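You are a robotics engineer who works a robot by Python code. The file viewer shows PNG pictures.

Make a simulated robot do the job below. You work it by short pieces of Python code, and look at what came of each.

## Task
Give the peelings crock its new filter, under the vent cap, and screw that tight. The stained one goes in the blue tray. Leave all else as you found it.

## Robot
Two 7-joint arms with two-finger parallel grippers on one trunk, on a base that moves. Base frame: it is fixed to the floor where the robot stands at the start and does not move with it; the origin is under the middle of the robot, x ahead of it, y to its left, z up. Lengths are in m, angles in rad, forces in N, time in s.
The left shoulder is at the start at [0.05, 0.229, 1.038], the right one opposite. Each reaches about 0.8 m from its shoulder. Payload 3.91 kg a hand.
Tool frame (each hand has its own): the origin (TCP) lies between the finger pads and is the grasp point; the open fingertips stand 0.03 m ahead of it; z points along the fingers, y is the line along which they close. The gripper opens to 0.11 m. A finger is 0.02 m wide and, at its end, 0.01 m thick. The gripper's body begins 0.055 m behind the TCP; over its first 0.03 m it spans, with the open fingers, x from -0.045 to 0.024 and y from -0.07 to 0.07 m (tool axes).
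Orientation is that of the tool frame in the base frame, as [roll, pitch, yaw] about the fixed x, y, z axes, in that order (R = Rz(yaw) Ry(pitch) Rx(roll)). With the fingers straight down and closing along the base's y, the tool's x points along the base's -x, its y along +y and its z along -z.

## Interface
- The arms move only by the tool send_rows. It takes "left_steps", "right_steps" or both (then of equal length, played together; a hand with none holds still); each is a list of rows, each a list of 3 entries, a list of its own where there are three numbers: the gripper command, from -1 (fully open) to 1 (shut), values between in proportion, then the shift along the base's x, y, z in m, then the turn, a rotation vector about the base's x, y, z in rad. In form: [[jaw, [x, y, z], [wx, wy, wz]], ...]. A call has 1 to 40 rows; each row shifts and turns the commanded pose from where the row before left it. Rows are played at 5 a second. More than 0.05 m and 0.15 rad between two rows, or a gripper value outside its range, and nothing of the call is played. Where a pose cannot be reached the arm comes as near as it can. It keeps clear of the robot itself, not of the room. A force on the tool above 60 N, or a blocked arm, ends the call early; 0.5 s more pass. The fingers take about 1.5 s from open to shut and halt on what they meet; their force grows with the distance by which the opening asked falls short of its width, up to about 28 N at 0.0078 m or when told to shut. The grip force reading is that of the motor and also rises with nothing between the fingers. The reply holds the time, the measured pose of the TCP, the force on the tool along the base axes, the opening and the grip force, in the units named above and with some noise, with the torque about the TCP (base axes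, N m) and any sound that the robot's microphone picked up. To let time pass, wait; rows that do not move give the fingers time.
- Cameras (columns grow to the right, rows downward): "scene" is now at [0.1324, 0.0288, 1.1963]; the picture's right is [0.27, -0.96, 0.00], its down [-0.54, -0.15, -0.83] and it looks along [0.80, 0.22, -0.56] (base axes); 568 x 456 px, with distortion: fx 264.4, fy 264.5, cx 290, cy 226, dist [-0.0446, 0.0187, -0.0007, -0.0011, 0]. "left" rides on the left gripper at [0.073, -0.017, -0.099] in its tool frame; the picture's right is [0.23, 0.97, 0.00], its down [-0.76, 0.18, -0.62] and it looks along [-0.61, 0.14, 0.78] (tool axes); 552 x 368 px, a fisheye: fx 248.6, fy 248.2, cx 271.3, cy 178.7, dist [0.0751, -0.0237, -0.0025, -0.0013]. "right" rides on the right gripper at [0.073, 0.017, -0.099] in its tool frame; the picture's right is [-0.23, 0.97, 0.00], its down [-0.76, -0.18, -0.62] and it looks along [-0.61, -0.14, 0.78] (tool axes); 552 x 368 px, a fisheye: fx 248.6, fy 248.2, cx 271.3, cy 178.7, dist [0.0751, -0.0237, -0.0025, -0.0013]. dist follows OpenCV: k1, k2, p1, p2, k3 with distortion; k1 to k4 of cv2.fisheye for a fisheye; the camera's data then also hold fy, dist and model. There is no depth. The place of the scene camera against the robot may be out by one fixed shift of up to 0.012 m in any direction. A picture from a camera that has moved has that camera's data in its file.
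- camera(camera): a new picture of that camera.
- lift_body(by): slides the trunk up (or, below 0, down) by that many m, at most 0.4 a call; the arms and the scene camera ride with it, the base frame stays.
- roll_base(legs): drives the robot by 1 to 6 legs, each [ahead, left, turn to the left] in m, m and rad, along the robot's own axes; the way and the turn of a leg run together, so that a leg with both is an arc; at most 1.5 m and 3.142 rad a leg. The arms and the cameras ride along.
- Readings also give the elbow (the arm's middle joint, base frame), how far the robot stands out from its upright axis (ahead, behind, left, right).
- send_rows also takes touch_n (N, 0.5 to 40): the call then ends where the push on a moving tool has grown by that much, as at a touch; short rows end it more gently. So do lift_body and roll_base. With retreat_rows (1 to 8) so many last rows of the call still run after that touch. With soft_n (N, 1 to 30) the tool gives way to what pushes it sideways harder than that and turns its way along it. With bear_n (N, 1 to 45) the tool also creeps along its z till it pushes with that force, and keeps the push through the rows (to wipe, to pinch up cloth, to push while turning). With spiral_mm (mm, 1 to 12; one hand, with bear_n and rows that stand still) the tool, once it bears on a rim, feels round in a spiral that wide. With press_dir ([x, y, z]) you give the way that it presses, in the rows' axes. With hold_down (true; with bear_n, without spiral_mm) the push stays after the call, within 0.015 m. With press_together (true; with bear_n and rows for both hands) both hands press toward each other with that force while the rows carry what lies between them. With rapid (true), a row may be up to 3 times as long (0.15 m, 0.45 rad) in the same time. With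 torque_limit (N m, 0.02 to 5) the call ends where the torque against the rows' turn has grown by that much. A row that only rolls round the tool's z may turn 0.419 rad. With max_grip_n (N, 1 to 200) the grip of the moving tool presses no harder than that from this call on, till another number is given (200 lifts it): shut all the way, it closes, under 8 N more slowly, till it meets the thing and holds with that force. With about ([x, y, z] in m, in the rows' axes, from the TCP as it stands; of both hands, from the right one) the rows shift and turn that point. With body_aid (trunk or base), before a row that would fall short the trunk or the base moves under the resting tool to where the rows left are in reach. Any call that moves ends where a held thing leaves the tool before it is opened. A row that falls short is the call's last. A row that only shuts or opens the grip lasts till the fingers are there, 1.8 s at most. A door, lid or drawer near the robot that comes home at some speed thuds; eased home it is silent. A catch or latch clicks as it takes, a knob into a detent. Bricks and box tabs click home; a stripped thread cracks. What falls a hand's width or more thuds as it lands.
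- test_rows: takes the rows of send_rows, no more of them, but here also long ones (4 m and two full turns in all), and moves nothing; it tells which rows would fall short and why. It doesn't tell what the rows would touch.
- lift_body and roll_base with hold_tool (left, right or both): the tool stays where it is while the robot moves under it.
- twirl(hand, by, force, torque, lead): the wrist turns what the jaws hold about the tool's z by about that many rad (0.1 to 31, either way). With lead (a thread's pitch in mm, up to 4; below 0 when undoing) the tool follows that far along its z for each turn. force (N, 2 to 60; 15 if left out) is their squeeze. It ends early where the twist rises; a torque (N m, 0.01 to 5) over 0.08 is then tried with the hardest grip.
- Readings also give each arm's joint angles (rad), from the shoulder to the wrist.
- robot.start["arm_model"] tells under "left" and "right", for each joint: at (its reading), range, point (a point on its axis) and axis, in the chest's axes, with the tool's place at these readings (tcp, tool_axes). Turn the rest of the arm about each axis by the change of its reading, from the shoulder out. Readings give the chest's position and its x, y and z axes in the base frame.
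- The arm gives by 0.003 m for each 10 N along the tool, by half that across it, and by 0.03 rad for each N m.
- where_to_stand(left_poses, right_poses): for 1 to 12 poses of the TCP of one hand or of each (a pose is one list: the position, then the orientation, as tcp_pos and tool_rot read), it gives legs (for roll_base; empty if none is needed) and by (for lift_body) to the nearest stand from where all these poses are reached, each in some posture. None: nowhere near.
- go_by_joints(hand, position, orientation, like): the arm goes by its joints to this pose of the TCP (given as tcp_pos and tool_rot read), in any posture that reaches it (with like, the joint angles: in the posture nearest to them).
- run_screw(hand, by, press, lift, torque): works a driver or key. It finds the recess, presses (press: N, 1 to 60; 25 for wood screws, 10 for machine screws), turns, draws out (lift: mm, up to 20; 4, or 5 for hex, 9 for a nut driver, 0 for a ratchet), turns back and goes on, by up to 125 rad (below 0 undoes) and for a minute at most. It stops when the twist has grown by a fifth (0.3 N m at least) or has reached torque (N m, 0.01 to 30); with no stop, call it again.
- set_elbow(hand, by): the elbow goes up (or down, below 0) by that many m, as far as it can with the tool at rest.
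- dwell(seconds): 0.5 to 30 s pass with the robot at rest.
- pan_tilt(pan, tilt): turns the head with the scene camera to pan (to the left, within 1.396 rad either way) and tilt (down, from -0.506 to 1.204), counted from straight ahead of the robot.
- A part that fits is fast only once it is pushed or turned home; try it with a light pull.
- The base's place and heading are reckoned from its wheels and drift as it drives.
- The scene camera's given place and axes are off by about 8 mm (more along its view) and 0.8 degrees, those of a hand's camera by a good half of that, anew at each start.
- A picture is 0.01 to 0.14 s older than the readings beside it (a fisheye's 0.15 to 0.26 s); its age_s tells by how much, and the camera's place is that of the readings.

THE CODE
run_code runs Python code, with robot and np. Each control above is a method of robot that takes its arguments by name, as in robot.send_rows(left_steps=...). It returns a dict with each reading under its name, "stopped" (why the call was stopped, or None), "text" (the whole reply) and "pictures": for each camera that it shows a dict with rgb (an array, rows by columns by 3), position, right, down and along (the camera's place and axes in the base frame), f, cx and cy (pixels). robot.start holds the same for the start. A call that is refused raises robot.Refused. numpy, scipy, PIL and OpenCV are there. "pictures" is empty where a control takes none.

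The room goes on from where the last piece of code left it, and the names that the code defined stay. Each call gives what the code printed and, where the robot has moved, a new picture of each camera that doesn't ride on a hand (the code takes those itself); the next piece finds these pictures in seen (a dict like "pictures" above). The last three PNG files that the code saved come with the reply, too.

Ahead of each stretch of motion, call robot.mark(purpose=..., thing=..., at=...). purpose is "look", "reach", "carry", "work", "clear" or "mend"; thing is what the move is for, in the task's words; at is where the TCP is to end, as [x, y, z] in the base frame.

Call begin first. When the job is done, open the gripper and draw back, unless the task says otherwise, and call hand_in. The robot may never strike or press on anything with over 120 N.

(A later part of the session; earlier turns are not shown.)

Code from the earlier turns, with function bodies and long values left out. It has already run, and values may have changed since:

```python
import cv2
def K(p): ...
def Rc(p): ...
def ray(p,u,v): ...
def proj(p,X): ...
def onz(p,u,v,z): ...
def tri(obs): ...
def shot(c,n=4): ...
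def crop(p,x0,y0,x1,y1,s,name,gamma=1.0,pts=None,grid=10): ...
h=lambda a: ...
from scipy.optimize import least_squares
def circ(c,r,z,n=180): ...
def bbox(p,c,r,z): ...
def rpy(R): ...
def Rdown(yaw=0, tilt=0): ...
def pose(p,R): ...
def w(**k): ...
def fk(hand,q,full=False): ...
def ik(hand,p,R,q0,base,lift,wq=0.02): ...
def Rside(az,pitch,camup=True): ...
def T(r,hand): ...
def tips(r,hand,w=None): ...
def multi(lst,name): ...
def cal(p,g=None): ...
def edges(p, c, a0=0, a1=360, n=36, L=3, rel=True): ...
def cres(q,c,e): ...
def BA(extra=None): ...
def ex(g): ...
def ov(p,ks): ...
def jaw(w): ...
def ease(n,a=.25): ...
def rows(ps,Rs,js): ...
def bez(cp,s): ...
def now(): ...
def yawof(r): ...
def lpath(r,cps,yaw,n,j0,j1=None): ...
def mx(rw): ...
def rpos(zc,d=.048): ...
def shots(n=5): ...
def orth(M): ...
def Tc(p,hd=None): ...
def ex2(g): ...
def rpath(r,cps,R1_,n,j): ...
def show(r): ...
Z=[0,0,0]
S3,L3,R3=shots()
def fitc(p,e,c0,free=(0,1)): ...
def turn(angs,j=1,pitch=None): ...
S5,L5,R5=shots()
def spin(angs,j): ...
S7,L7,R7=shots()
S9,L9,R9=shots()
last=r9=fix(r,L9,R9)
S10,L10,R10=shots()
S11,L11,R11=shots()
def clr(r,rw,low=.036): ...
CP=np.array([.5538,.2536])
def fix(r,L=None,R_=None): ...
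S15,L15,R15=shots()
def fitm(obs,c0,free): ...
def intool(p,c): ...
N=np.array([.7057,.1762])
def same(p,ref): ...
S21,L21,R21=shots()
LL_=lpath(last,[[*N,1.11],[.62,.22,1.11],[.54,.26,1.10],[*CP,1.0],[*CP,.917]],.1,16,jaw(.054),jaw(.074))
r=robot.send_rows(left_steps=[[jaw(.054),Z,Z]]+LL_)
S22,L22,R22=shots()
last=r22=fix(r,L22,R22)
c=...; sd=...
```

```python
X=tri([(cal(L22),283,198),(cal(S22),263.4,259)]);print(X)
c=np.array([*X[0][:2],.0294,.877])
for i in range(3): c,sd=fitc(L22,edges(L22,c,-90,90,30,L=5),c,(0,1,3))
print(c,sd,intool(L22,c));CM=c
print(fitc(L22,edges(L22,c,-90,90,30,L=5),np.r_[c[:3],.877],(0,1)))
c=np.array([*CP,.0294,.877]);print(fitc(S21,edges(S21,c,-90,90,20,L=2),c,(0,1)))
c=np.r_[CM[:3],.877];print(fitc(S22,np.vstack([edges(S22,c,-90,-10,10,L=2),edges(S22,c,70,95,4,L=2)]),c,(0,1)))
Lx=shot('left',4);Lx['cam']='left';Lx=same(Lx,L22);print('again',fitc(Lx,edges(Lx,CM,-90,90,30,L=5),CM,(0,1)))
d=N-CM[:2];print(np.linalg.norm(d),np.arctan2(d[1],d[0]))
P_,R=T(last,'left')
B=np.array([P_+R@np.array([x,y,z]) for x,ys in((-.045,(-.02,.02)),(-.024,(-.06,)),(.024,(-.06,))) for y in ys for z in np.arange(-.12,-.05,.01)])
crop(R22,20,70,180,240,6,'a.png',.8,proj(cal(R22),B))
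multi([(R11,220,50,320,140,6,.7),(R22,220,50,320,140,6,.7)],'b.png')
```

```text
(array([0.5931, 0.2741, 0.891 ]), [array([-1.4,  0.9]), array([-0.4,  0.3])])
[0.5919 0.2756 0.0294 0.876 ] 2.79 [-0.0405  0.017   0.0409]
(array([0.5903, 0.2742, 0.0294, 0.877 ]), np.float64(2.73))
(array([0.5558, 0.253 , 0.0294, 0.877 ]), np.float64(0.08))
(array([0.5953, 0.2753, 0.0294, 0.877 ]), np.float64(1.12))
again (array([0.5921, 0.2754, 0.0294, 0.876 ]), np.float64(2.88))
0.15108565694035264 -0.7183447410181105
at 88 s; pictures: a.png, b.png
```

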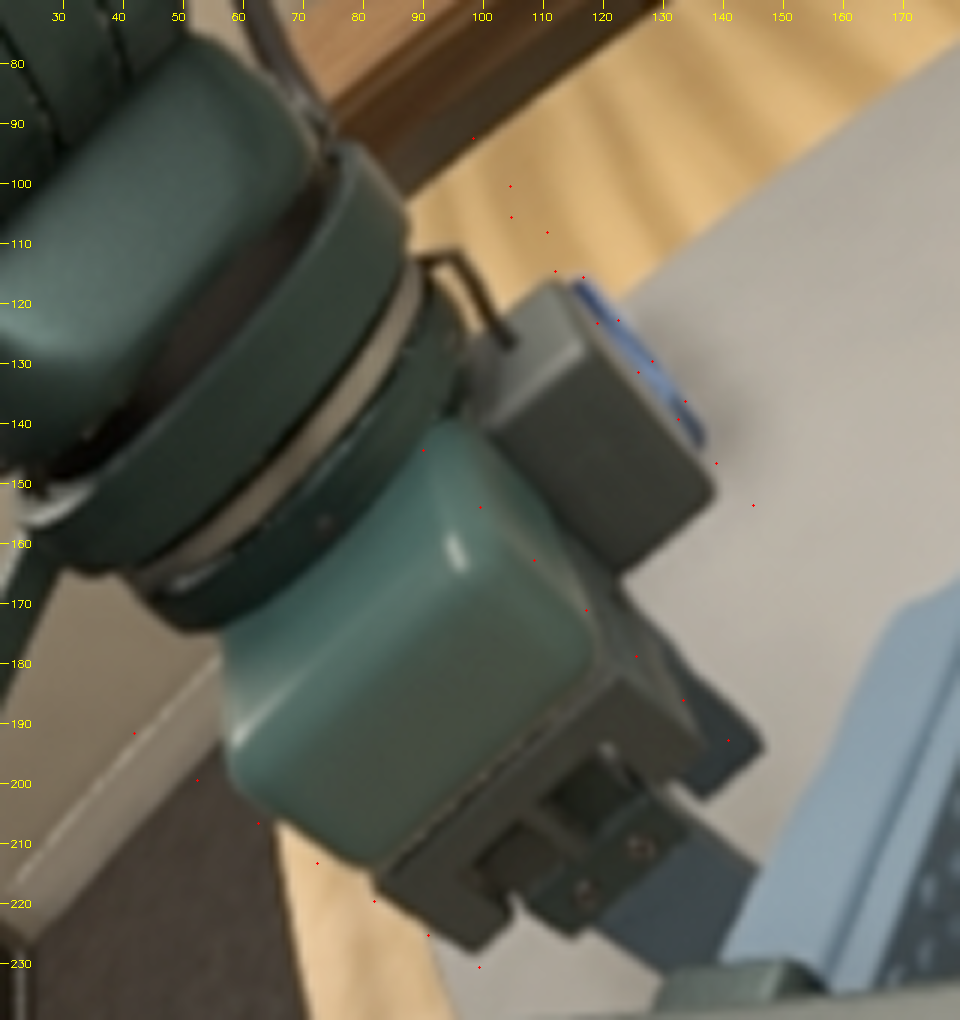

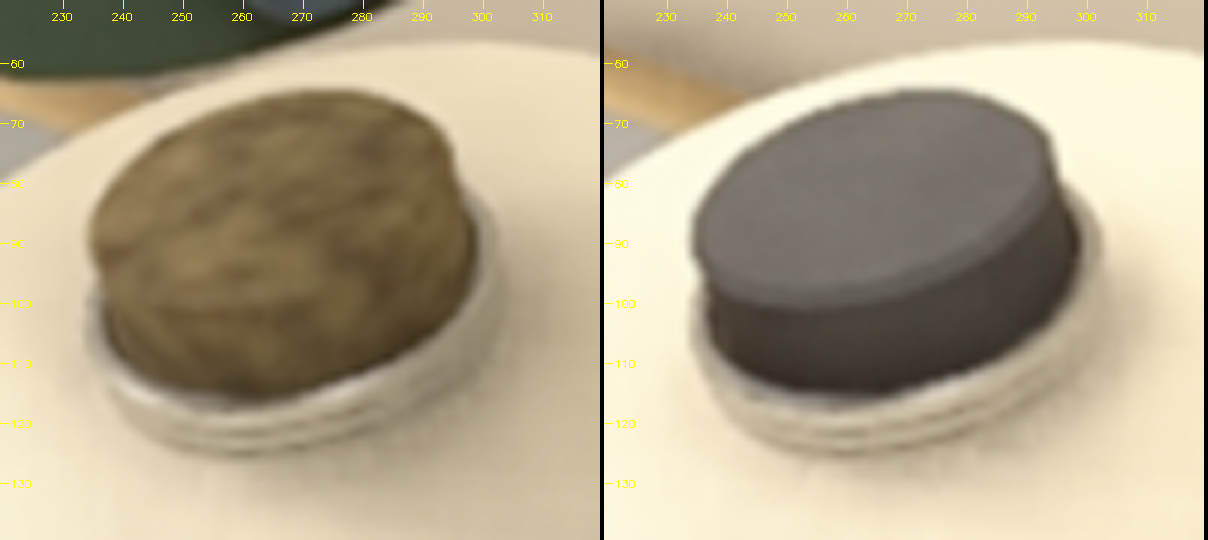

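```python
print(onz(cal(L22),283,198,.877),onz(cal(S22),263.4,259,.877))
c=np.array([*onz(cal(L22),283,197,.877)[:2],.0294,.877])
for i in range(3): c,sd=fitc(L22,edges(L22,c,-90,90,30,L=4),c,(0,1))
print(c,sd,intool(L22,c));CM=c
print(fitc(L22,edges(L22,c,-90,90,30,L=3),c,(0,1,3)))
print(fitc(S22,np.vstack([edges(S22,c,-90,-10,10,L=2),edges(S22,c,70,95,4,L=2)]),c,(0,1)))
print('again',fitc(Lx,edges(Lx,CM,-90,90,30,L=3),CM,(0,1)))
d=N-CM[:2];print(np.linalg.norm(d),np.arctan2(d[1],d[0]))
def bodyclr(p,yaw):
    l=Rdown(yaw).T@np.r_[N-p[:2],0];o=9
    for x0,x1,y in((-.047,0,.022),(-.027,.027,.07)): o=min(o,np.hypot(max(x0-l[0],0,l[0]-x1),max(abs(l[1])-y,0))-.075)
    return o
for y in (.1,-.2,-.4,-.6,-.8): print(y,bodyclr(CM,y))
crop(L22,210,120,360,240,7,'a.png',.7,ov(L22,[CM]))
```

```text
[0.604  0.2799 0.877 ] [0.6082 0.2806 0.877 ]
[0.6045 0.2796 0.0294 0.877 ] 1.06 [-0.0535  0.0197  0.0399]
(array([0.6036, 0.2793, 0.0294, 0.8777]), np.float64(0.18))
(array([0.6071, 0.2801, 0.0294, 0.877 ]), np.float64(0.38))
again (array([0.6044, 0.2796, 0.0294, 0.877 ]), np.float64(0.21))
0.14469655417735303 -0.7964846213390708
0.1 0.0015747490473114745
-0.2 0.018393573340319352
-0.4 0.01787142410990772
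-0.6 0.020117868196197264
-0.8 0.02269566010643148
at 88 s; pictures: a.png
```

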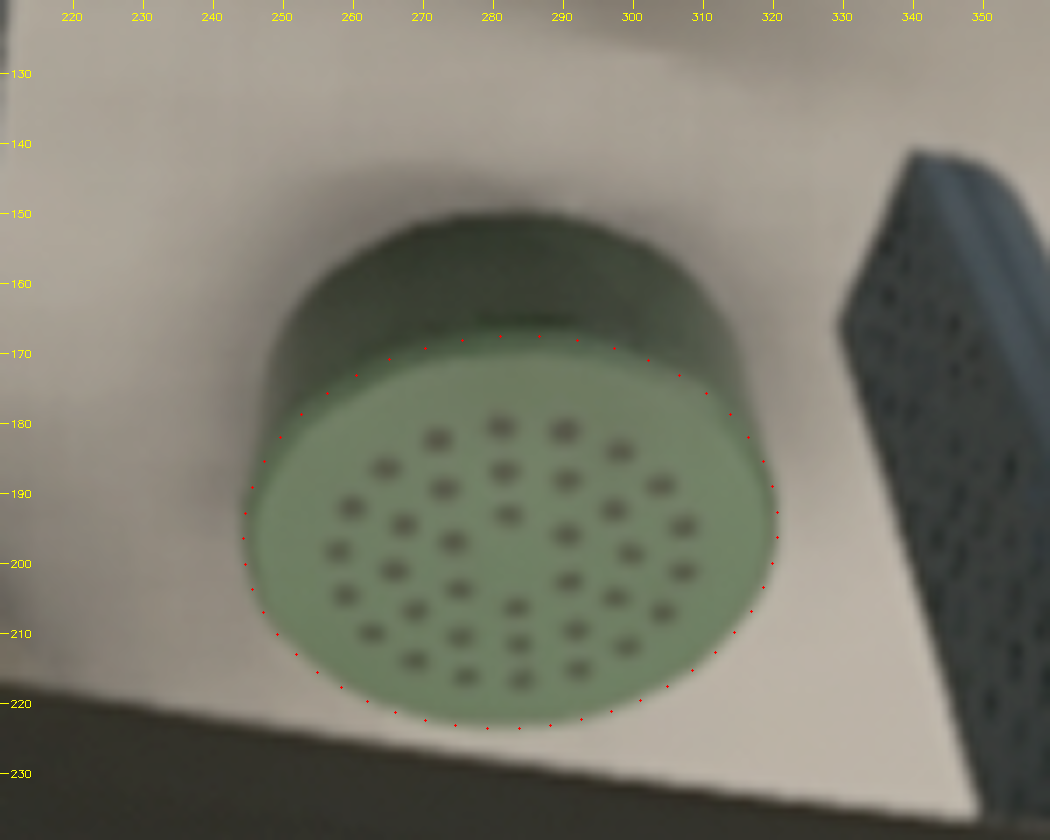

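```python
robot.mark(purpose='reach',thing='vent cap, at its new place on the mat',at=[float(CM[0]),float(CM[1]),.89])
LL_=lpath(last,[[.58,.275,.926],[CM[0],CM[1],.917]],-.6,7,jaw(.074));print(mx(LL_))
p=T(last,'left')[0].copy();y=yawof(last)
for a in LL_: p=p+a[1];y+=a[2][2];print(p,round(bodyclr(p,y),3))
r=robot.send_rows(left_steps=LL_);show(r)
S23,L23,R23=shots();last=r23=fix(r,L23,R23)
c=CM.copy()
for i in range(2): c,sd=fitc(L23,edges(L23,c,-90,90,30,L=4),c,(0,1))
print(c,sd,intool(L23,c));CM=c
c,sd=fitc(L23,edges(L23,c,-90,90,30,L=3),c,(0,1,3));print(c,sd,intool(L23,c))
crop(L23,180,50,370,200,6,'a.png',.7,ov(L23,[CM]))
```

```text
(np.float64(0.010048058970473636), np.float64(0.121207615879731))
[0.5568 0.2569 0.9179] 0.043
[0.5646 0.2624 0.9199] 0.039
[0.5731 0.2676 0.9212] 0.034
[0.5821 0.2722 0.9214] 0.03
[0.5913 0.276  0.9205] 0.026
[0.6005 0.2788 0.9184] 0.022
[0.6045 0.2796 0.917 ] 0.02
t: 90.2
left_tcp_pos: [0.6059, 0.2802, 0.917]
left_tool_rot: [-3.135, -0.002, 2.543]
left_force: [-0.8, 0.5, -0.4]
left_ft_torque: [-0.02, -0.01, -0.01]
left_gripper_width: 0.0749
left_grasp_force: 0.0
left_joint angles: [-0.873, 1.862, 0.628, 1.772, 1.716, -1.281, 0.194]
right_tcp_pos: [0.6646, 0.1123, 1.0105]
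right_tool_rot: [3.14, -1.302, 0.991]
right_force: [0.2, -0.5, 22.1]
right_still pressing with: 22
right_ft_torque: [0.49, -0.27, 0.01]
right_gripper_width: 0.0773
right_grasp_force: 0.0
right_joint angles: [1.492, -0.272, -1.759, 0.798, -0.271, 0.339, -1.311]
left joints allow a turn about the tool's z of: [3.142, -2.793]
read [0.6059 0.2802 0.917 ] cam [0.6051 0.2812 0.9162] fk [0.6064 0.2794 0.9165] use [0.6058 0.2803 0.9167]
[0.6057 0.2803 0.0294 0.877 ] 0.55 [-0.0001  0.0002  0.0397]
[0.6047 0.2807 0.0294 0.8784] 0.48 [ 0.001  -0.0001  0.0383]
at 90 s; pictures: scene, a.png
```

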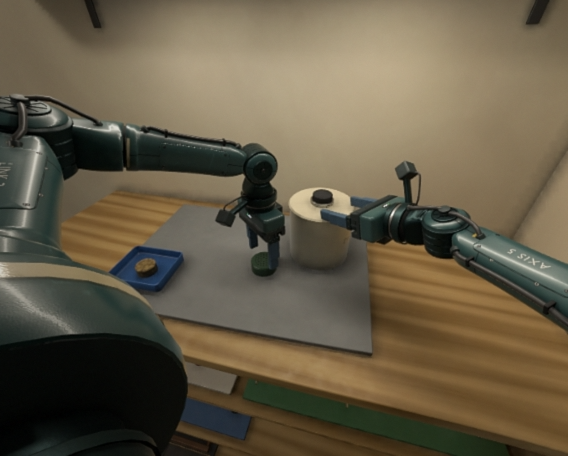

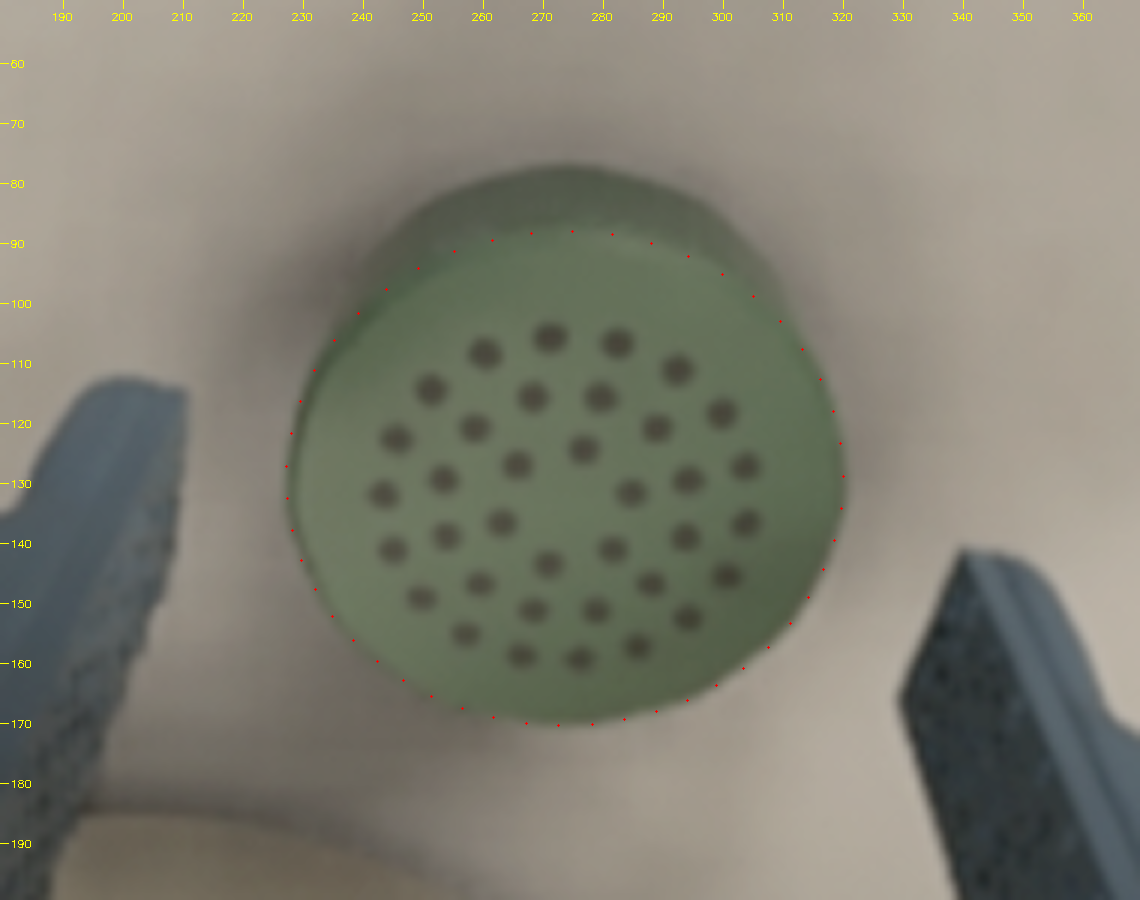

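```python
LL_=lpath(last,[[CM[0]-.0002,CM[1],.8897]],-.6,5,jaw(.074),jaw(.067))
r=robot.send_rows(left_steps=LL_+[[1,Z,Z]],max_grip_n=200);show(r)
S24,L24,R24=shots();last=r24=fix(r,L24,R24)
def holes(p,box=(225,105,325,195)):
    x0,y0,x1,y1=box;g=p['rgb'][y0:y1,x0:x1,1].astype(np.float32);g=cv2.resize(g,None,fx=4,fy=4,interpolation=cv2.INTER_CUBIC)
    d=(cv2.GaussianBlur(g,(0,0),11)-cv2.GaussianBlur(g,(0,0),5))/cv2.GaussianBlur(g,(0,0),11)
    m=(d==cv2.dilate(d,np.ones((21,21))))&(d>.03);yy,xx=np.nonzero(m)
    return np.stack([(xx+.5)/4-.5+x0,(yy+.5)/4-.5+y0],1)
def capfit(p,rad=None,ctr=(274.5,156),rr=(41,37)):
    H=holes(p);H=H[np.hypot((H[:,0]-ctr[0])/rr[0],(H[:,1]-ctr[1]+1.5)/rr[1])<1]
    q=cal(p);P_,R=Tc(p);o=R.T@(q['position']-P_);D=np.array([R.T@ray(q,*h_) for h_ in H])
    X=o+D*((.012-o[2])/D[:,2])[:,None];rho=np.linalg.norm(X[:,:2]-X[:,:2].mean(0),axis=1)
    if rad is None: return len(H),np.sort(rho),X.mean(0)
    rg=np.array(rad)[np.abs(rho[:,None]-np.array(rad)).argmin(1)]
    def f(x):
        n=np.r_[x[3:5],1];n/=np.linalg.norm(n);Y=o+D*(((x[:3]-o)@n)/(D@n))[:,None];return (np.linalg.norm(Y-x[:3],axis=1)-rg)*1000
    s=least_squares(f,[0,0,.012,0,0],x_scale=[.001]*3+[.03]*2,loss='soft_l1',f_scale=.1);return len(H),s.x,np.std(s.fun)
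print(capfit(L5))
multi([(L5,200,70,350,210,4,.7),(L24,200,70,350,210,4,.7)],'a.png')
```

```text
t: 92.5
left_tcp_pos: [0.604, 0.2784, 0.8917]
left_tool_rot: [3.14, 0.001, 2.544]
left_force: [0.4, 0.1, 2.8]
left_ft_torque: [-0.03, 0.06, -0.03]
left_gripper_width: 0.0585
left_grasp_force: 27.5
left_joint angles: [-0.883, 1.899, 0.536, 1.773, 1.71, -1.169, 0.206]
right_tcp_pos: [0.6646, 0.1123, 1.0105]
right_tool_rot: [3.138, -1.302, 0.991]
right_force: [0.7, -0.2, 22.3]
right_still pressing with: 22
right_ft_torque: [0.49, -0.28, -0.01]
right_gripper_width: 0.0773
right_grasp_force: 0.0
right_joint angles: [1.492, -0.272, -1.759, 0.798, -0.269, 0.339, -1.311]
left joints allow a turn about the tool's z of: [3.142, -2.793]
read [0.604  0.2784 0.8917] cam [0.6042 0.2808 0.8908] fk [0.6054 0.2793 0.8901] use [0.6043 0.2792 0.8911]
(36, array([0.0071, 0.0071, 0.0071, 0.0071, 0.0072, 0.0072, 0.0131, 0.0132, 0.0132, 0.0132, 0.0132, 0.0132, 0.0133, 0.0133, 0.0133, 0.0133, 0.0133,
       0.0133, 0.0192, 0.0192, 0.0193, 0.0193, 0.0193, 0.0193, 0.0193, 0.0193, 0.0193, 0.0193, 0.0194, 0.0194, 0.0194, 0.0194, 0.0194, 0.0194,
       0.0195, 0.0195]), array([-0.    ,  0.0003,  0.012 ]))
at 93 s; pictures: scene, a.png
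```

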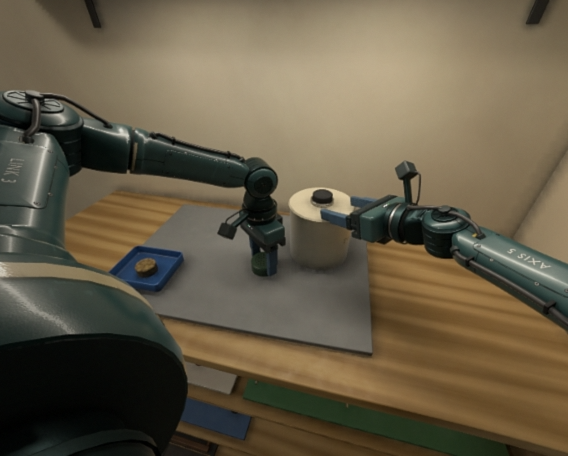

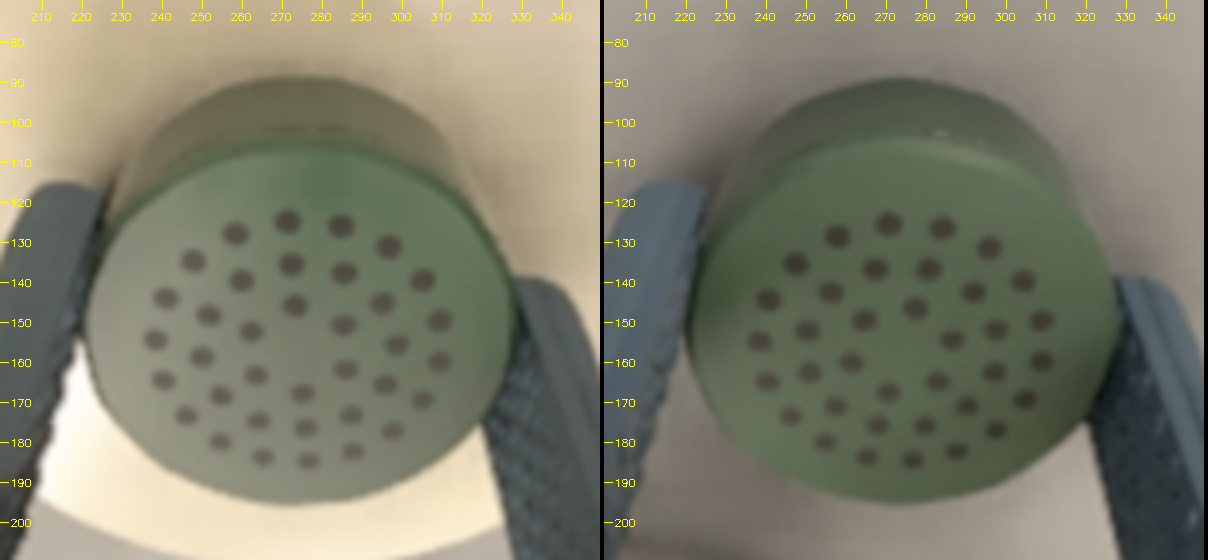

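```python
RAD=[.00713,.01324,.01934]
for nm,p in(('L3',L3),('L5',L5),('L7',L7),('L9',L9),('L10',L10),('L24',L24)): print(nm,capfit(p,RAD))
N=np.array([.7055,.1762])
n=28;s=ease(n,.2);p,R=T(last,'left');y0=yawof(last)
ps=bez([p,[.598,.286,1.06],[.60,.28,1.12],[*N,1.11],[*N,1.062]],np.interp(s,[0,.15,1],[0,.27,1]))
sy=np.r_[np.zeros(4),ease(n-4,.15)]
LL_=rows(ps,[R]+[Rdown(y0+(2.25-y0)*a) for a in sy[1:]],1);print(mx(LL_),clr(last,LL_[6:-6],.038))
print(np.c_[ps,y0+(2.25-y0)*sy][::2])
t_=robot.test_rows(left_steps=LL_)['text'];print(t_)
assert t_.startswith('every row')
robot.mark(purpose='carry',thing='vent cap, onto the neck over the new filter',at=[.7055,.1762,1.04])
r=robot.send_rows(left_steps=LL_);show(r)
S25,L25,R25=shots();last=r25=fix(r,L25,R25);print(capfit(L25,RAD))
multi([(L5,130,0,420,240,2,.9),(L25,130,0,420,240,2,.9)],'a.png')
crop(R25,190,0,340,140,6,'b.png',.7)
crop(S25,290,150,360,220,10,'c.png',.7)
```

```text
L3 (36, array([ 0.0002,  0.0002,  0.0123, -0.0105, -0.0064]), np.float64(0.05629912774273222))
L5 (36, array([-0.0002,  0.0003,  0.0123, -0.0081,  0.0007]), np.float64(0.05534593002510626))
L7 (36, array([-0.0014,  0.0003,  0.0122, -0.0056,  0.0025]), np.float64(0.05270869442218989))
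L9 (36, array([-0.0006,  0.0003,  0.0136, -0.0069,  0.0004]), np.float64(0.057814926182273435))
L10 (36, array([-0.0008,  0.0004,  0.0116,  0.0675, -0.0083]), np.float64(0.056266156225464894))
L24 (36, array([-0.0009,  0.0003,  0.013 ,  0.0006,  0.0062]), np.float64(0.05197643641861182))
(np.float64(0.023424485073442358), np.float64(0.13297275869902478)) -0.03489734476607009
[[ 0.6043  0.2792  0.8911 -0.5986]
 [ 0.6038  0.2797  0.9046 -0.5986]
 [ 0.6028  0.2807  0.9409 -0.5986]
 [ 0.6029  0.2803  0.9839 -0.4889]
 [ 0.6043  0.2788  1.0073 -0.2381]
 [ 0.6073  0.2755  1.0303  0.0279]
 [ 0.6127  0.2697  1.0523  0.2938]
 [ 0.6218  0.2603  1.0717  0.5597]
 [ 0.6346  0.2471  1.0861  0.8257]
 [ 0.6501  0.2314  1.094   1.0916]
 [ 0.6666  0.2149  1.0957  1.3576]
 [ 0.6829  0.1986  1.0919  1.6235]
 [ 0.6974  0.1842  1.0819  1.8895]
 [ 0.7048  0.1769  1.0683  2.1403]
 [ 0.7055  0.1762  1.062   2.25  ]]
every row is in reach
t: 98.6
left_tcp_pos: [0.7047, 0.1766, 1.0616]
left_tool_rot: [-3.135, -0.007, -0.893]
left_force: [-1.0, -0.2, 0.5]
left_ft_torque: [0.05, -0.01, -0.02]
left_gripper_width: 0.0585
left_grasp_force: 28.1
left_joint angles: [-0.824, 2.487, 0.529, 1.203, 2.302, -1.361, 2.819]
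right_tcp_pos: [0.6646, 0.1123, 1.0105]
right_tool_rot: [3.14, -1.302, 0.991]
right_force: [-0.7, 0.2, 22.0]
right_still pressing with: 22
right_ft_torque: [0.55, -0.23, 0.01]
right_gripper_width: 0.0773
right_grasp_force: 0.0
right_joint angles: [1.494, -0.272, -1.759, 0.798, -0.269, 0.339, -1.311]
left joints allow a turn about the tool's z of: [5.934, -0.175]
read [0.7047 0.1766 1.0616] cam [0.7049 0.1777 1.0614] fk [0.7059 0.1759 1.0595] use [0.705  0.1767 1.0611]
(36, array([-0.001 ,  0.0003,  0.0133, -0.0042,  0.0006]), np.float64(0.046282684840328686))
at 99 s; pictures: scene, a.png, b.png, c.png
```

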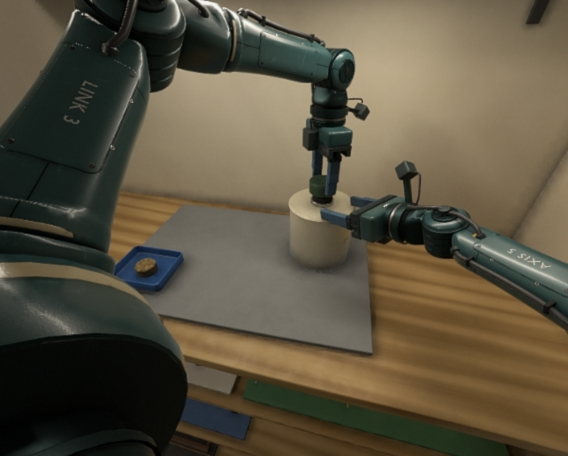

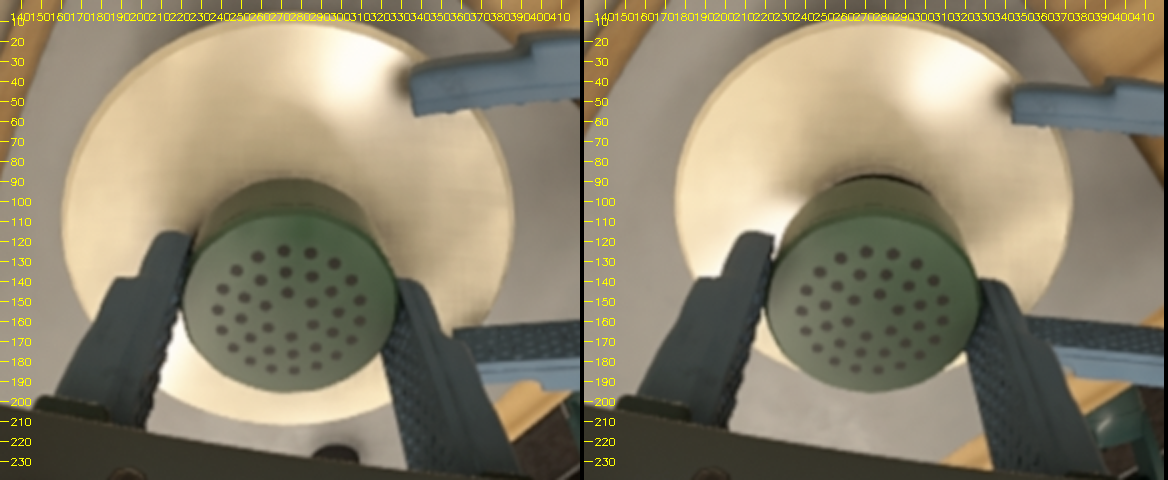

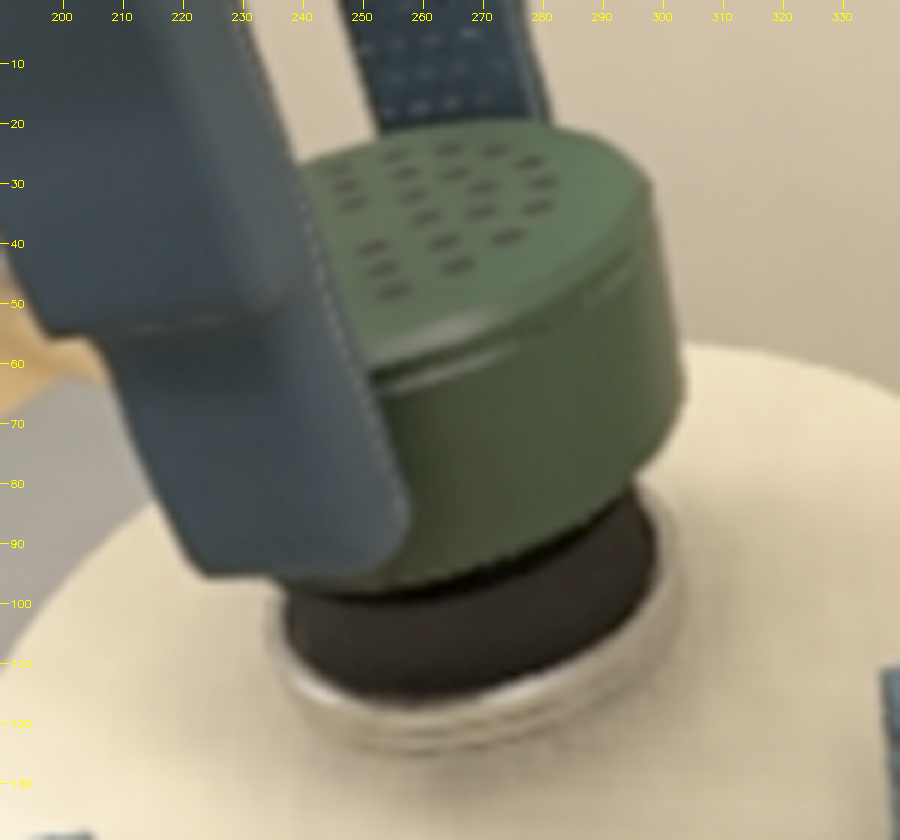

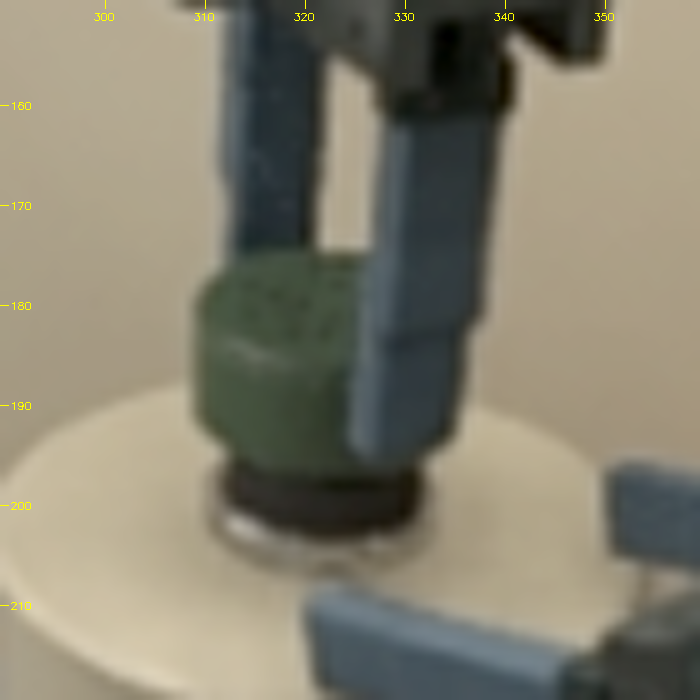

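```python
def crockfit(p,arcs=((-100,-70),(50,100),(120,175),(-170,-140))):
    k=np.array([*N,.0738,.9925])
    for i in range(3):
        es=[edges(p,k,a,b,12,L=2.5) for a,b in arcs];e=np.vstack([x for x in es if len(x)])
        k,sd=fitc(p,e,k,(0,1,3))
    return k,sd,e
for nm,p in(('L5',L5),('L7',L7),('L9',L9),('L25',L25)):
    k,sd,e=crockfit(p);P_,R=Tc(p);cp=P_+R@capfit(p,RAD)[1][:3];print(nm,k,sd,intool(p,k),'cap-crock',cp-k[[0,1,3]],R[:,2])
for r_ in (r9,r25): print(np.array(r_['chest axes']).T@fk('left',r_['left_joint angles'])[0]+r_['chest position'],r_['chest position'])
```

```text
L5 [0.7056 0.1757 0.0738 0.9921] 0.71 [ 0.0009 -0.0004  0.0429] cap-crock [-0.0013  0.0006  0.0306] [ 0.0034 -0.0008 -1.    ]
L7 [0.7045 0.1755 0.0738 0.9933] 0.58 [-0.0004 -0.0001  0.0449] cap-crock [-0.0011  0.0006  0.0327] [ 0.0025 -0.0011 -1.    ]
L9 [0.7053 0.1758 0.0738 0.9929] 0.44 [ 0.0004 -0.      0.0486] cap-crock [-0.001   0.0007  0.0351] [ 0.0029 -0.0042 -1.    ]
L25 [0.7052 0.1758 0.0738 0.992 ] 0.46 [0.0004 0.0008 0.0692] cap-crock [-0.0009  0.0015  0.0559] [ 0.008  -0.0012 -1.    ]
[0.7067 0.1756 1.041 ] [0.057, 0.0479, 1.1385]
[0.7059 0.1759 1.0595] [0.0568, 0.0475, 1.1372]
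at 99 s; pictures: none, as the robot has not moved
```

```python
r=robot.send_rows(left_steps=[[1,[.0001,-.0007,-.003],[0,.005,0]]]+[[1,[0,0,-.004],Z]]*3+[[1,[0,0,-.002],Z]]+[[1,[0,0,-.0012],Z]]*7,touch_n=4);show(r)
S26,L26,R26=shots();last=r26=fix(r,L26,R26)
def rel(p):
    k,sd,e=crockfit(p);P_,R=Tc(p);f=capfit(p,RAD);cp=P_+R@f[1][:3];print('crock',k,sd,'cap in tool',f,'cap-crock',cp-k[[0,1,3]])
rel(L26)
multi([(R9,200,30,340,150,4,.7),(R26,200,30,340,150,4,.7)],'a.png')
```

```text
t: 101.0
left_tcp_pos: [0.7058, 0.1759, 1.0415]
left_tool_rot: [-3.142, -0.004, -0.892]
left_force: [1.1, -0.4, 1.1]
left_ft_torque: [0.01, 0.08, -0.01]
left_gripper_width: 0.0585
left_grasp_force: 27.5
left_joint angles: [-0.857, 2.48, 0.527, 1.213, 2.297, -1.325, 2.822]
right_tcp_pos: [0.6644, 0.1123, 1.0105]
right_tool_rot: [3.14, -1.302, 0.991]
right_force: [0.5, 1.0, 20.9]
right_still pressing with: 22
right_ft_torque: [0.51, -0.22, -0.06]
right_gripper_width: 0.0773
right_grasp_force: 0.1
right_joint angles: [1.494, -0.272, -1.759, 0.798, -0.269, 0.339, -1.311]
left joints allow a turn about the tool's z of: [5.934, -0.175]
stopped in row 10 (left hand): the force on the tool changed by as much as was asked; the commanded pose now lies on the row's line, as far along as the tool got
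read [0.7058 0.1759 1.0415] cam [0.706  0.1766 1.0393] fk [0.7058 0.1761 1.0407] use [0.7058 0.1761 1.0408]
crock [0.7062 0.1759 0.0738 0.992 ] 0.51 cap in tool (36, array([-0.001 ,  0.0003,  0.0134, -0.011 ,  0.0014]), np.float64(0.051712641182483234)) cap-crock [-0.0012  0.0008  0.0354]
at 101 s; pictures: scene, a.png
```

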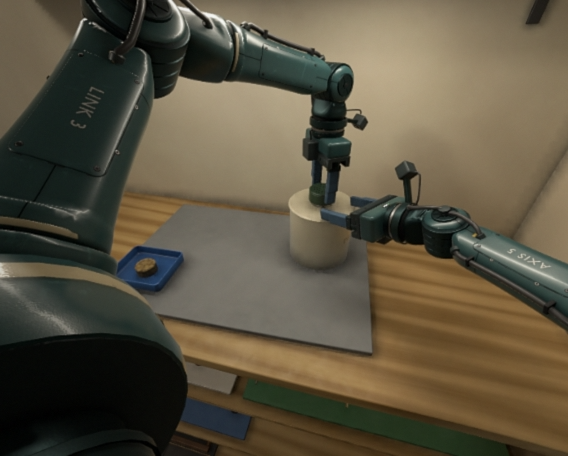

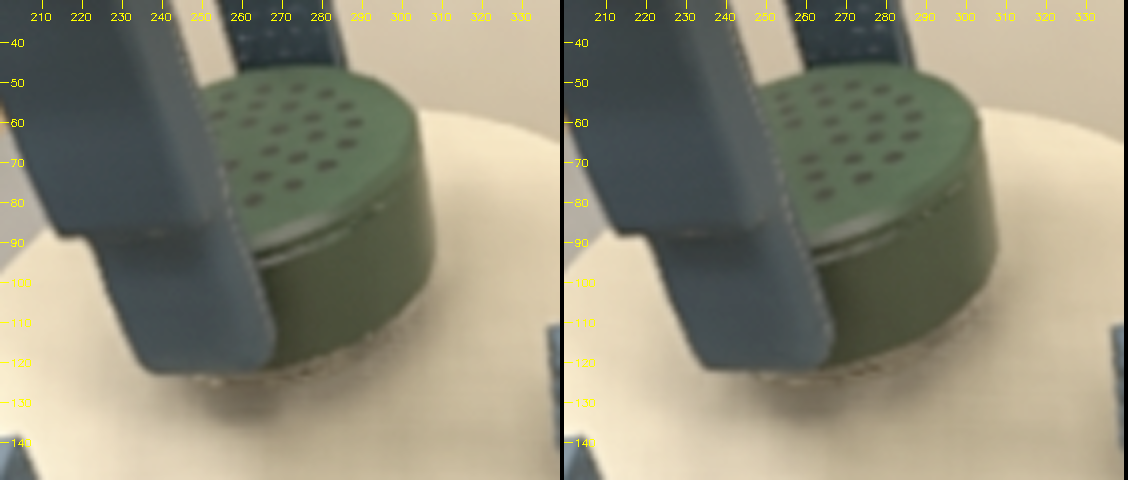

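```python
robot.mark(purpose='work',thing='screw the vent cap tight',at=[.7057,.1761,1.033])
rw=turn([-.08,-.14,-.22]+[-.28]*17+[-.24,-.14]);rw[0][1][2]-=.001
r=robot.send_rows(left_steps=rw,torque_limit=.5);show(r)
S27,L27,R27=shots();last=r27=fix(r,L27,R27);print(yawof(last))
print(capfit(L27,RAD))
multi([(R26,200,30,340,150,4,.7),(R27,200,30,340,150,4,.7)],'a.png')
```

```text
t: 105.8
left_tcp_pos: [0.7068, 0.1759, 1.0388]
left_tool_rot: [3.141, -0.007, -0.19]
left_force: [1.0, 3.0, 0.2]
left_ft_torque: [-0.02, 0.13, 0.02]
left_gripper_width: 0.0585
left_grasp_force: 28.2
left_joint angles: [-1.04, 2.328, 0.948, 1.222, 1.979, -1.492, -2.639]
right_tcp_pos: [0.6647, 0.1125, 1.0105]
right_tool_rot: [3.138, -1.302, 0.991]
right_force: [-0.8, 0.0, 22.1]
right_still pressing with: 22
right_ft_torque: [0.52, -0.29, -0.02]
right_gripper_width: 0.0773
right_grasp_force: 0.1
right_joint angles: [1.494, -0.272, -1.759, 0.798, -0.269, 0.339, -1.309]
left joints allow a turn about the tool's z of: [0.349, -5.76]
read [0.7068 0.1759 1.0388] cam [0.7063 0.1768 1.0384] fk [0.7058 0.1763 1.0385] use [0.7065 0.1762 1.0387]
-3.333740721507382
(36, array([-0.0009,  0.0003,  0.0133, -0.0083, -0.0038]), np.float64(0.060274237069760414))
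at 106 s; pictures: scene, a.png
```

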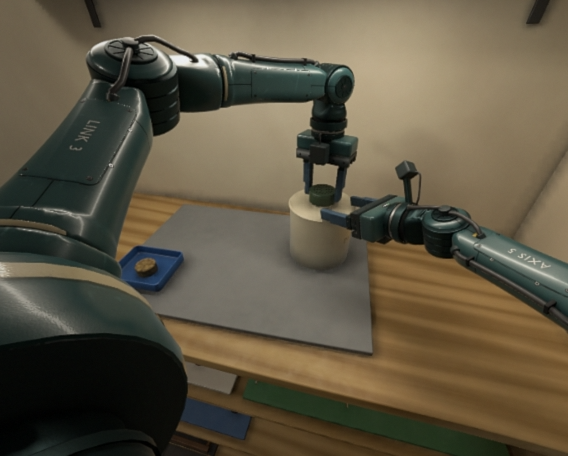

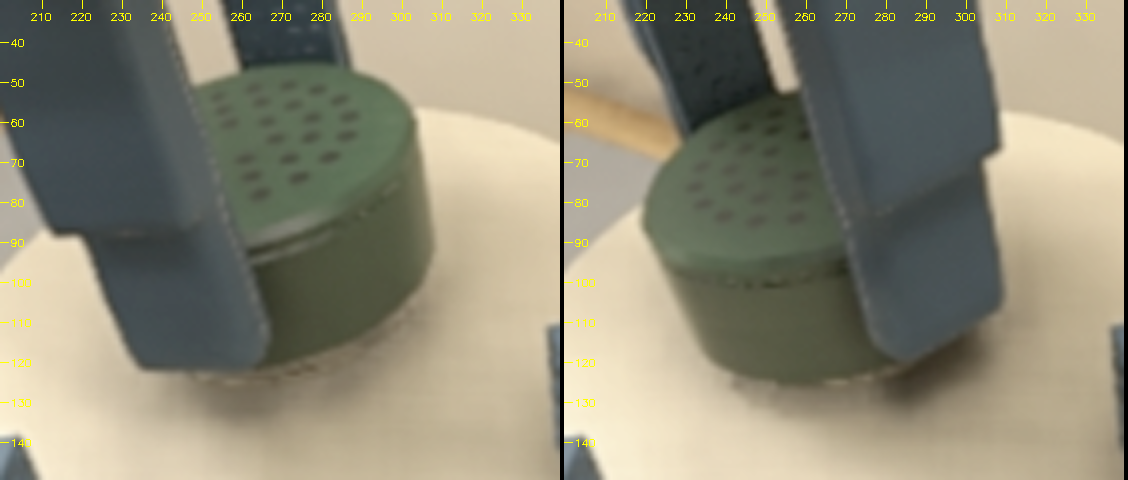

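```python
def back(sh=Z):
    rw=[[jaw(.067),Z,Z]]+spin([.14,.3]+[.39]*12+[.3,.14],jaw(.067))+[[1,Z,Z]];rw[-2][1]=list(sh);return rw
r=robot.send_rows(left_steps=back([-.0003,0,0]));show(r)
if not r['stopped'] and np.linalg.norm(r['left_force'])<10:
    r=robot.send_rows(left_steps=turn([-.14,-.24]+[-.30]*16+[-.24,-.14]),torque_limit=.5);show(r)
S28,L28,R28=shots();last=r28=fix(r,L28,R28);print(yawof(last))
print(capfit(L28,RAD))
multi([(R3,200,30,340,150,4,.7),(R28,200,30,340,150,4,.7)],'a.png')
```

```text
t: 110.7
left_tcp_pos: [0.7046, 0.1775, 1.0386]
left_tool_rot: [-3.138, -0.002, -0.911]
left_force: [-1.1, -0.4, 0.6]
left_ft_torque: [0.0, 0.02, -0.03]
left_gripper_width: 0.0581
left_grasp_force: 27.7
left_joint angles: [-0.859, 2.475, 0.529, 1.222, 2.29, -1.321, 2.81]
right_tcp_pos: [0.6645, 0.1124, 1.0105]
right_tool_rot: [3.138, -1.302, 0.991]
right_force: [0.1, 0.4, 20.8]
right_still pressing with: 22
right_ft_torque: [0.49, -0.27, -0.02]
right_gripper_width: 0.0773
right_grasp_force: 0.1
right_joint angles: [1.494, -0.272, -1.759, 0.798, -0.269, 0.339, -1.309]
left joints allow a turn about the tool's z of: [5.934, -0.175]
t: 115.1
left_tcp_pos: [0.7044, 0.1768, 1.036]
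left_tool_rot: [-3.139, -0.003, -0.19]
left_force: [-1.9, 1.0, 1.4]
left_ft_torque: [-0.04, 0.08, 0.06]
left_gripper_width: 0.0581
left_grasp_force: 28.3
left_joint angles: [-1.052, 2.325, 0.958, 1.225, 1.97, -1.494, -2.637]
right_tcp_pos: [0.6645, 0.1123, 1.0105]
right_tool_rot: [3.14, -1.302, 0.991]
right_force: [-0.6, -0.9, 20.3]
right_still pressing with: 22
right_ft_torque: [0.51, -0.26, -0.04]
right_gripper_width: 0.0773
right_grasp_force: 0.0
right_joint angles: [1.492, -0.272, -1.759, 0.796, -0.271, 0.339, -1.311]
left joints allow a turn about the tool's z of: [0.349, -5.76]
read [0.7044 0.1768 1.036 ] cam [0.705  0.1767 1.0351] fk [0.7052 0.1759 1.0354] use [0.7047 0.1766 1.0357]
-3.3348299119771987
(36, array([ 0.0002,  0.0003,  0.0135, -0.0032, -0.0014]), np.float64(0.061535283778513035))
at 115 s; pictures: scene, a.png
```

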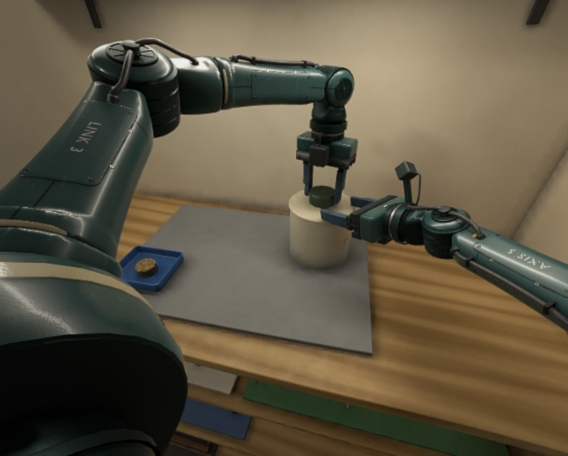

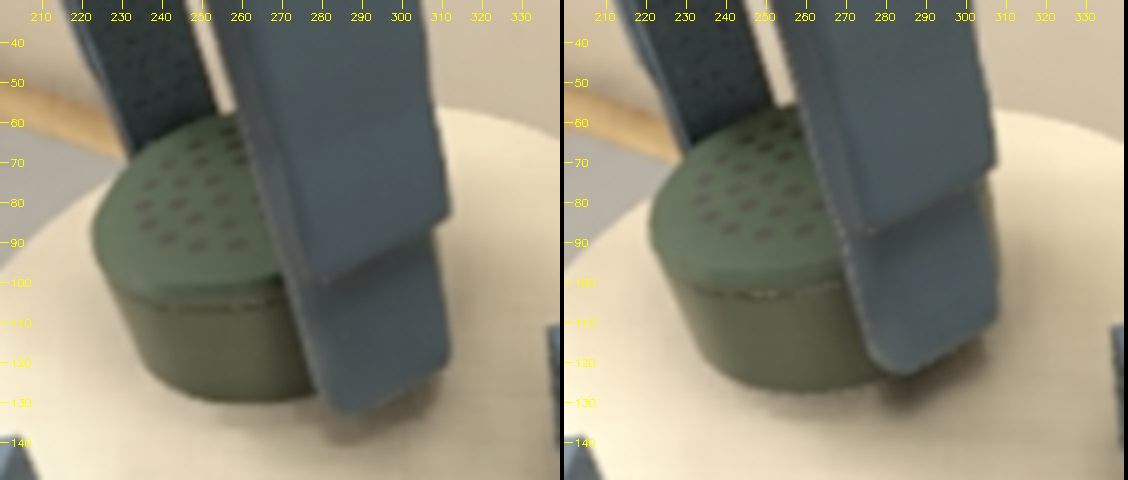

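```python
r=robot.send_rows(left_steps=back([.0002,-.0002,-.0005]));show(r)
if not r['stopped'] and np.linalg.norm(r['left_force'])<10:
    ya=yawof(r)
    r=robot.send_rows(left_steps=turn([-.14,-.24]+[-.30]*10+[-.22,-.15,-.1]+[-.07]*24),torque_limit=.6);show(r)
S29,L29,R29=shots();last=r29=fix(r,L29,R29);print(yawof(last),yawof(last)-ya)
print(capfit(L29,RAD))
multi([(R3,200,30,340,150,4,.7),(R29,200,30,340,150,4,.7)],'a.png')
multi([(S3,280,160,370,275,6,.8),(S29,280,160,370,275,6,.8)],'b.png')
```

```text
t: 120.8
left_tcp_pos: [0.7057, 0.1768, 1.0357]
left_tool_rot: [-3.14, -0.001, -0.91]
left_force: [-0.6, -1.7, 3.8]
left_ft_torque: [0.04, 0.13, 0.01]
left_gripper_width: 0.0579
left_grasp_force: 27.5
left_joint angles: [-0.871, 2.471, 0.543, 1.222, 2.276, -1.319, 2.819]
right_tcp_pos: [0.6645, 0.1124, 1.0105]
right_tool_rot: [3.138, -1.302, 0.991]
right_force: [0.8, 1.0, 20.9]
right_still pressing with: 22
right_ft_torque: [0.52, -0.24, -0.03]
right_gripper_width: 0.0772
right_grasp_force: 0.0
right_joint angles: [1.491, -0.274, -1.759, 0.796, -0.271, 0.34, -1.312]
left joints allow a turn about the tool's z of: [5.934, -0.175]
t: 127.9
left_tcp_pos: [0.7074, 0.176, 1.0333]
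left_tool_rot: [3.139, -0.006, 0.484]
left_force: [0.8, 0.1, -0.4]
left_ft_torque: [-0.05, -0.08, -0.25]
left_gripper_width: 0.0579
left_grasp_force: 27.9
left_joint angles: [-1.04, 2.334, 0.925, 1.225, 1.986, -1.471, -1.963]
right_tcp_pos: [0.6647, 0.1124, 1.0105]
right_tool_rot: [3.14, -1.3, 0.994]
right_force: [-0.8, 0.4, 21.4]
right_still pressing with: 22
right_ft_torque: [0.51, -0.25, 0.01]
right_gripper_width: 0.0771
right_grasp_force: 0.0
right_joint angles: [1.492, -0.272, -1.759, 0.798, -0.271, 0.34, -1.311]
left joints allow a turn about the tool's z of: [1.047, -5.061]
stopped in row 31 (left hand): the torque grew by the amount asked; the commanded pose is now the measured one
read [0.7074 0.176  1.0333] cam [0.7071 0.1762 1.0347] fk [0.7074 0.1762 1.033 ] use [0.7073 0.1761 1.0336]
-2.656427679031182 -4.888020332620975
(36, array([-0.0009,  0.0004,  0.0135, -0.0093, -0.0025]), np.float64(0.052951948581122704))
at 128 s; pictures: scene, a.png, b.png
```

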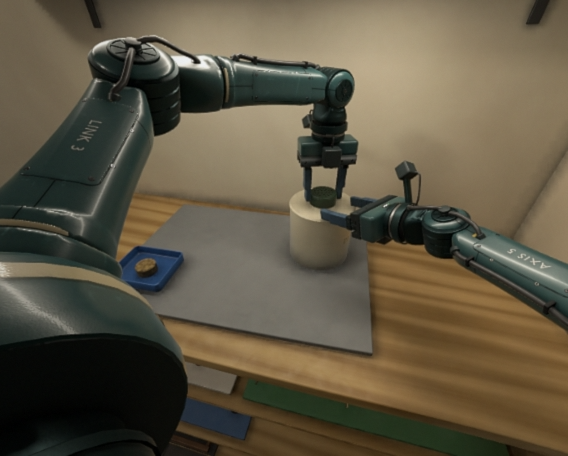

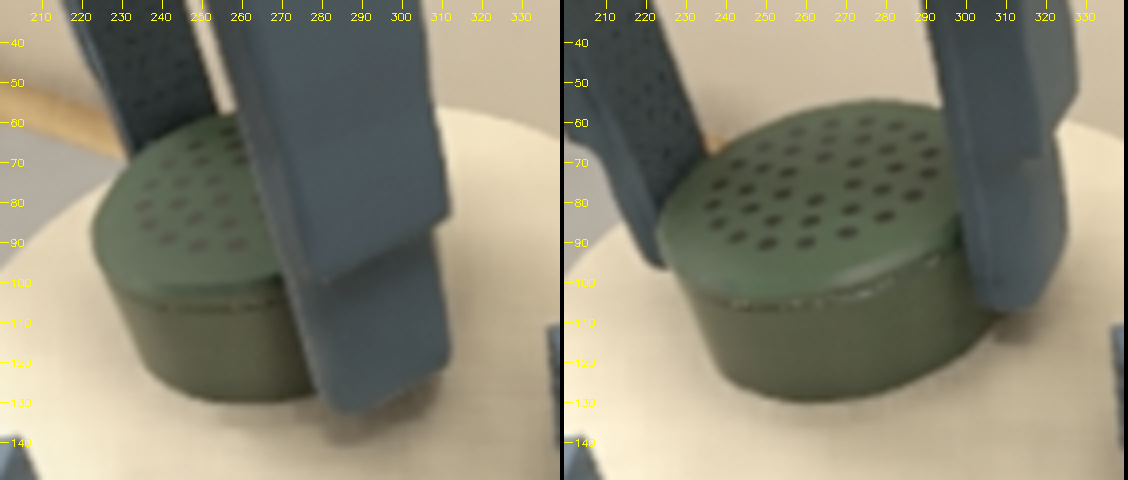

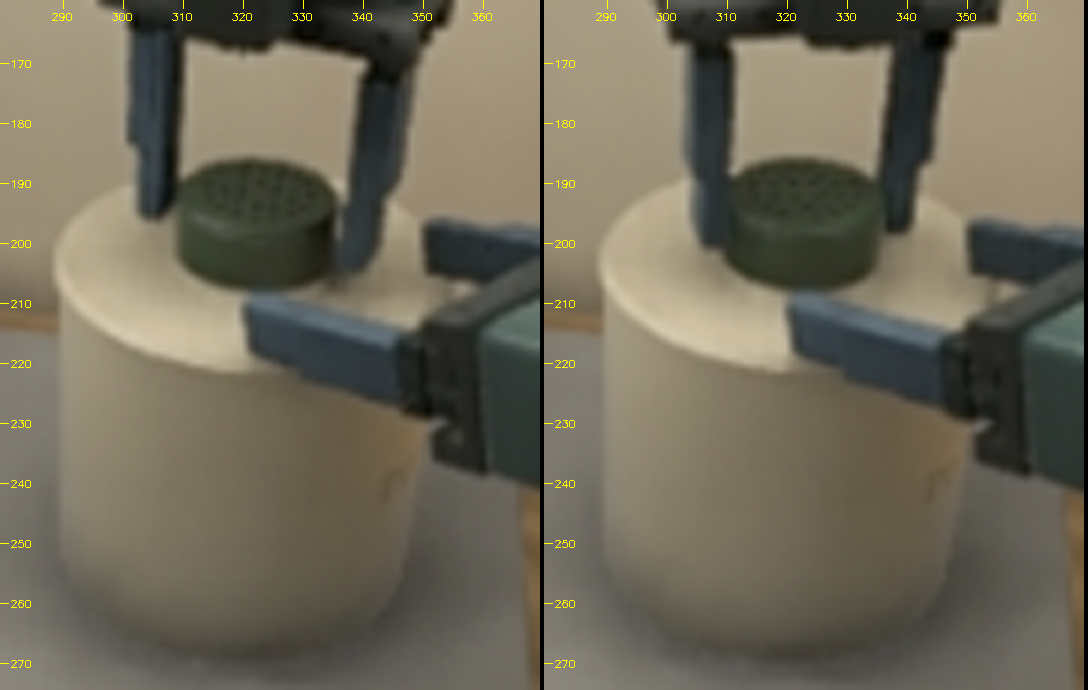

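```python
ya=yawof(last)
r=robot.send_rows(left_steps=turn([-.02]+[-.014]*7),torque_limit=1.1);show(r)
S30,L30,R30=shots();last=r30=fix(r,L30,R30);print(yawof(last),yawof(last)-ya)
print(capfit(L30,RAD))
multi([(L29,200,70,350,210,4,.7),(L30,200,70,350,210,4,.7)],'a.png')
multi([(R29,200,40,380,220,3,.7),(R30,200,40,380,220,3,.7)],'b.png')
```

```text
t: 130.5
left_tcp_pos: [0.7078, 0.1755, 1.0333]
left_tool_rot: [3.134, -0.005, 0.403]
left_force: [1.2, -0.4, 2.0]
left_ft_torque: [-0.16, 0.09, 0.61]
left_gripper_width: 0.0579
left_grasp_force: 27.6
left_joint angles: [-1.045, 2.334, 0.934, 1.22, 1.986, -1.473, -2.047]
right_tcp_pos: [0.6644, 0.1125, 1.0105]
right_tool_rot: [3.14, -1.3, 0.994]
right_force: [0.4, 0.4, 21.5]
right_still pressing with: 22
right_ft_torque: [0.52, -0.25, 0.0]
right_gripper_width: 0.0771
right_grasp_force: 0.1
right_joint angles: [1.492, -0.272, -1.759, 0.798, -0.271, 0.339, -1.312]
left joints allow a turn about the tool's z of: [0.873, -5.236]
read [0.7078 0.1755 1.0333] cam [0.7061 0.1757 1.0335] fk [0.708  0.1749 1.0338] use [0.7074 0.1754 1.0335]
-2.740046783195937 -0.08361910416475515
(36, array([-0.0009,  0.0004,  0.0136, -0.0119, -0.009 ]), np.float64(0.06350311560584235))
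at 130 s; pictures: scene, a.png, b.png
```

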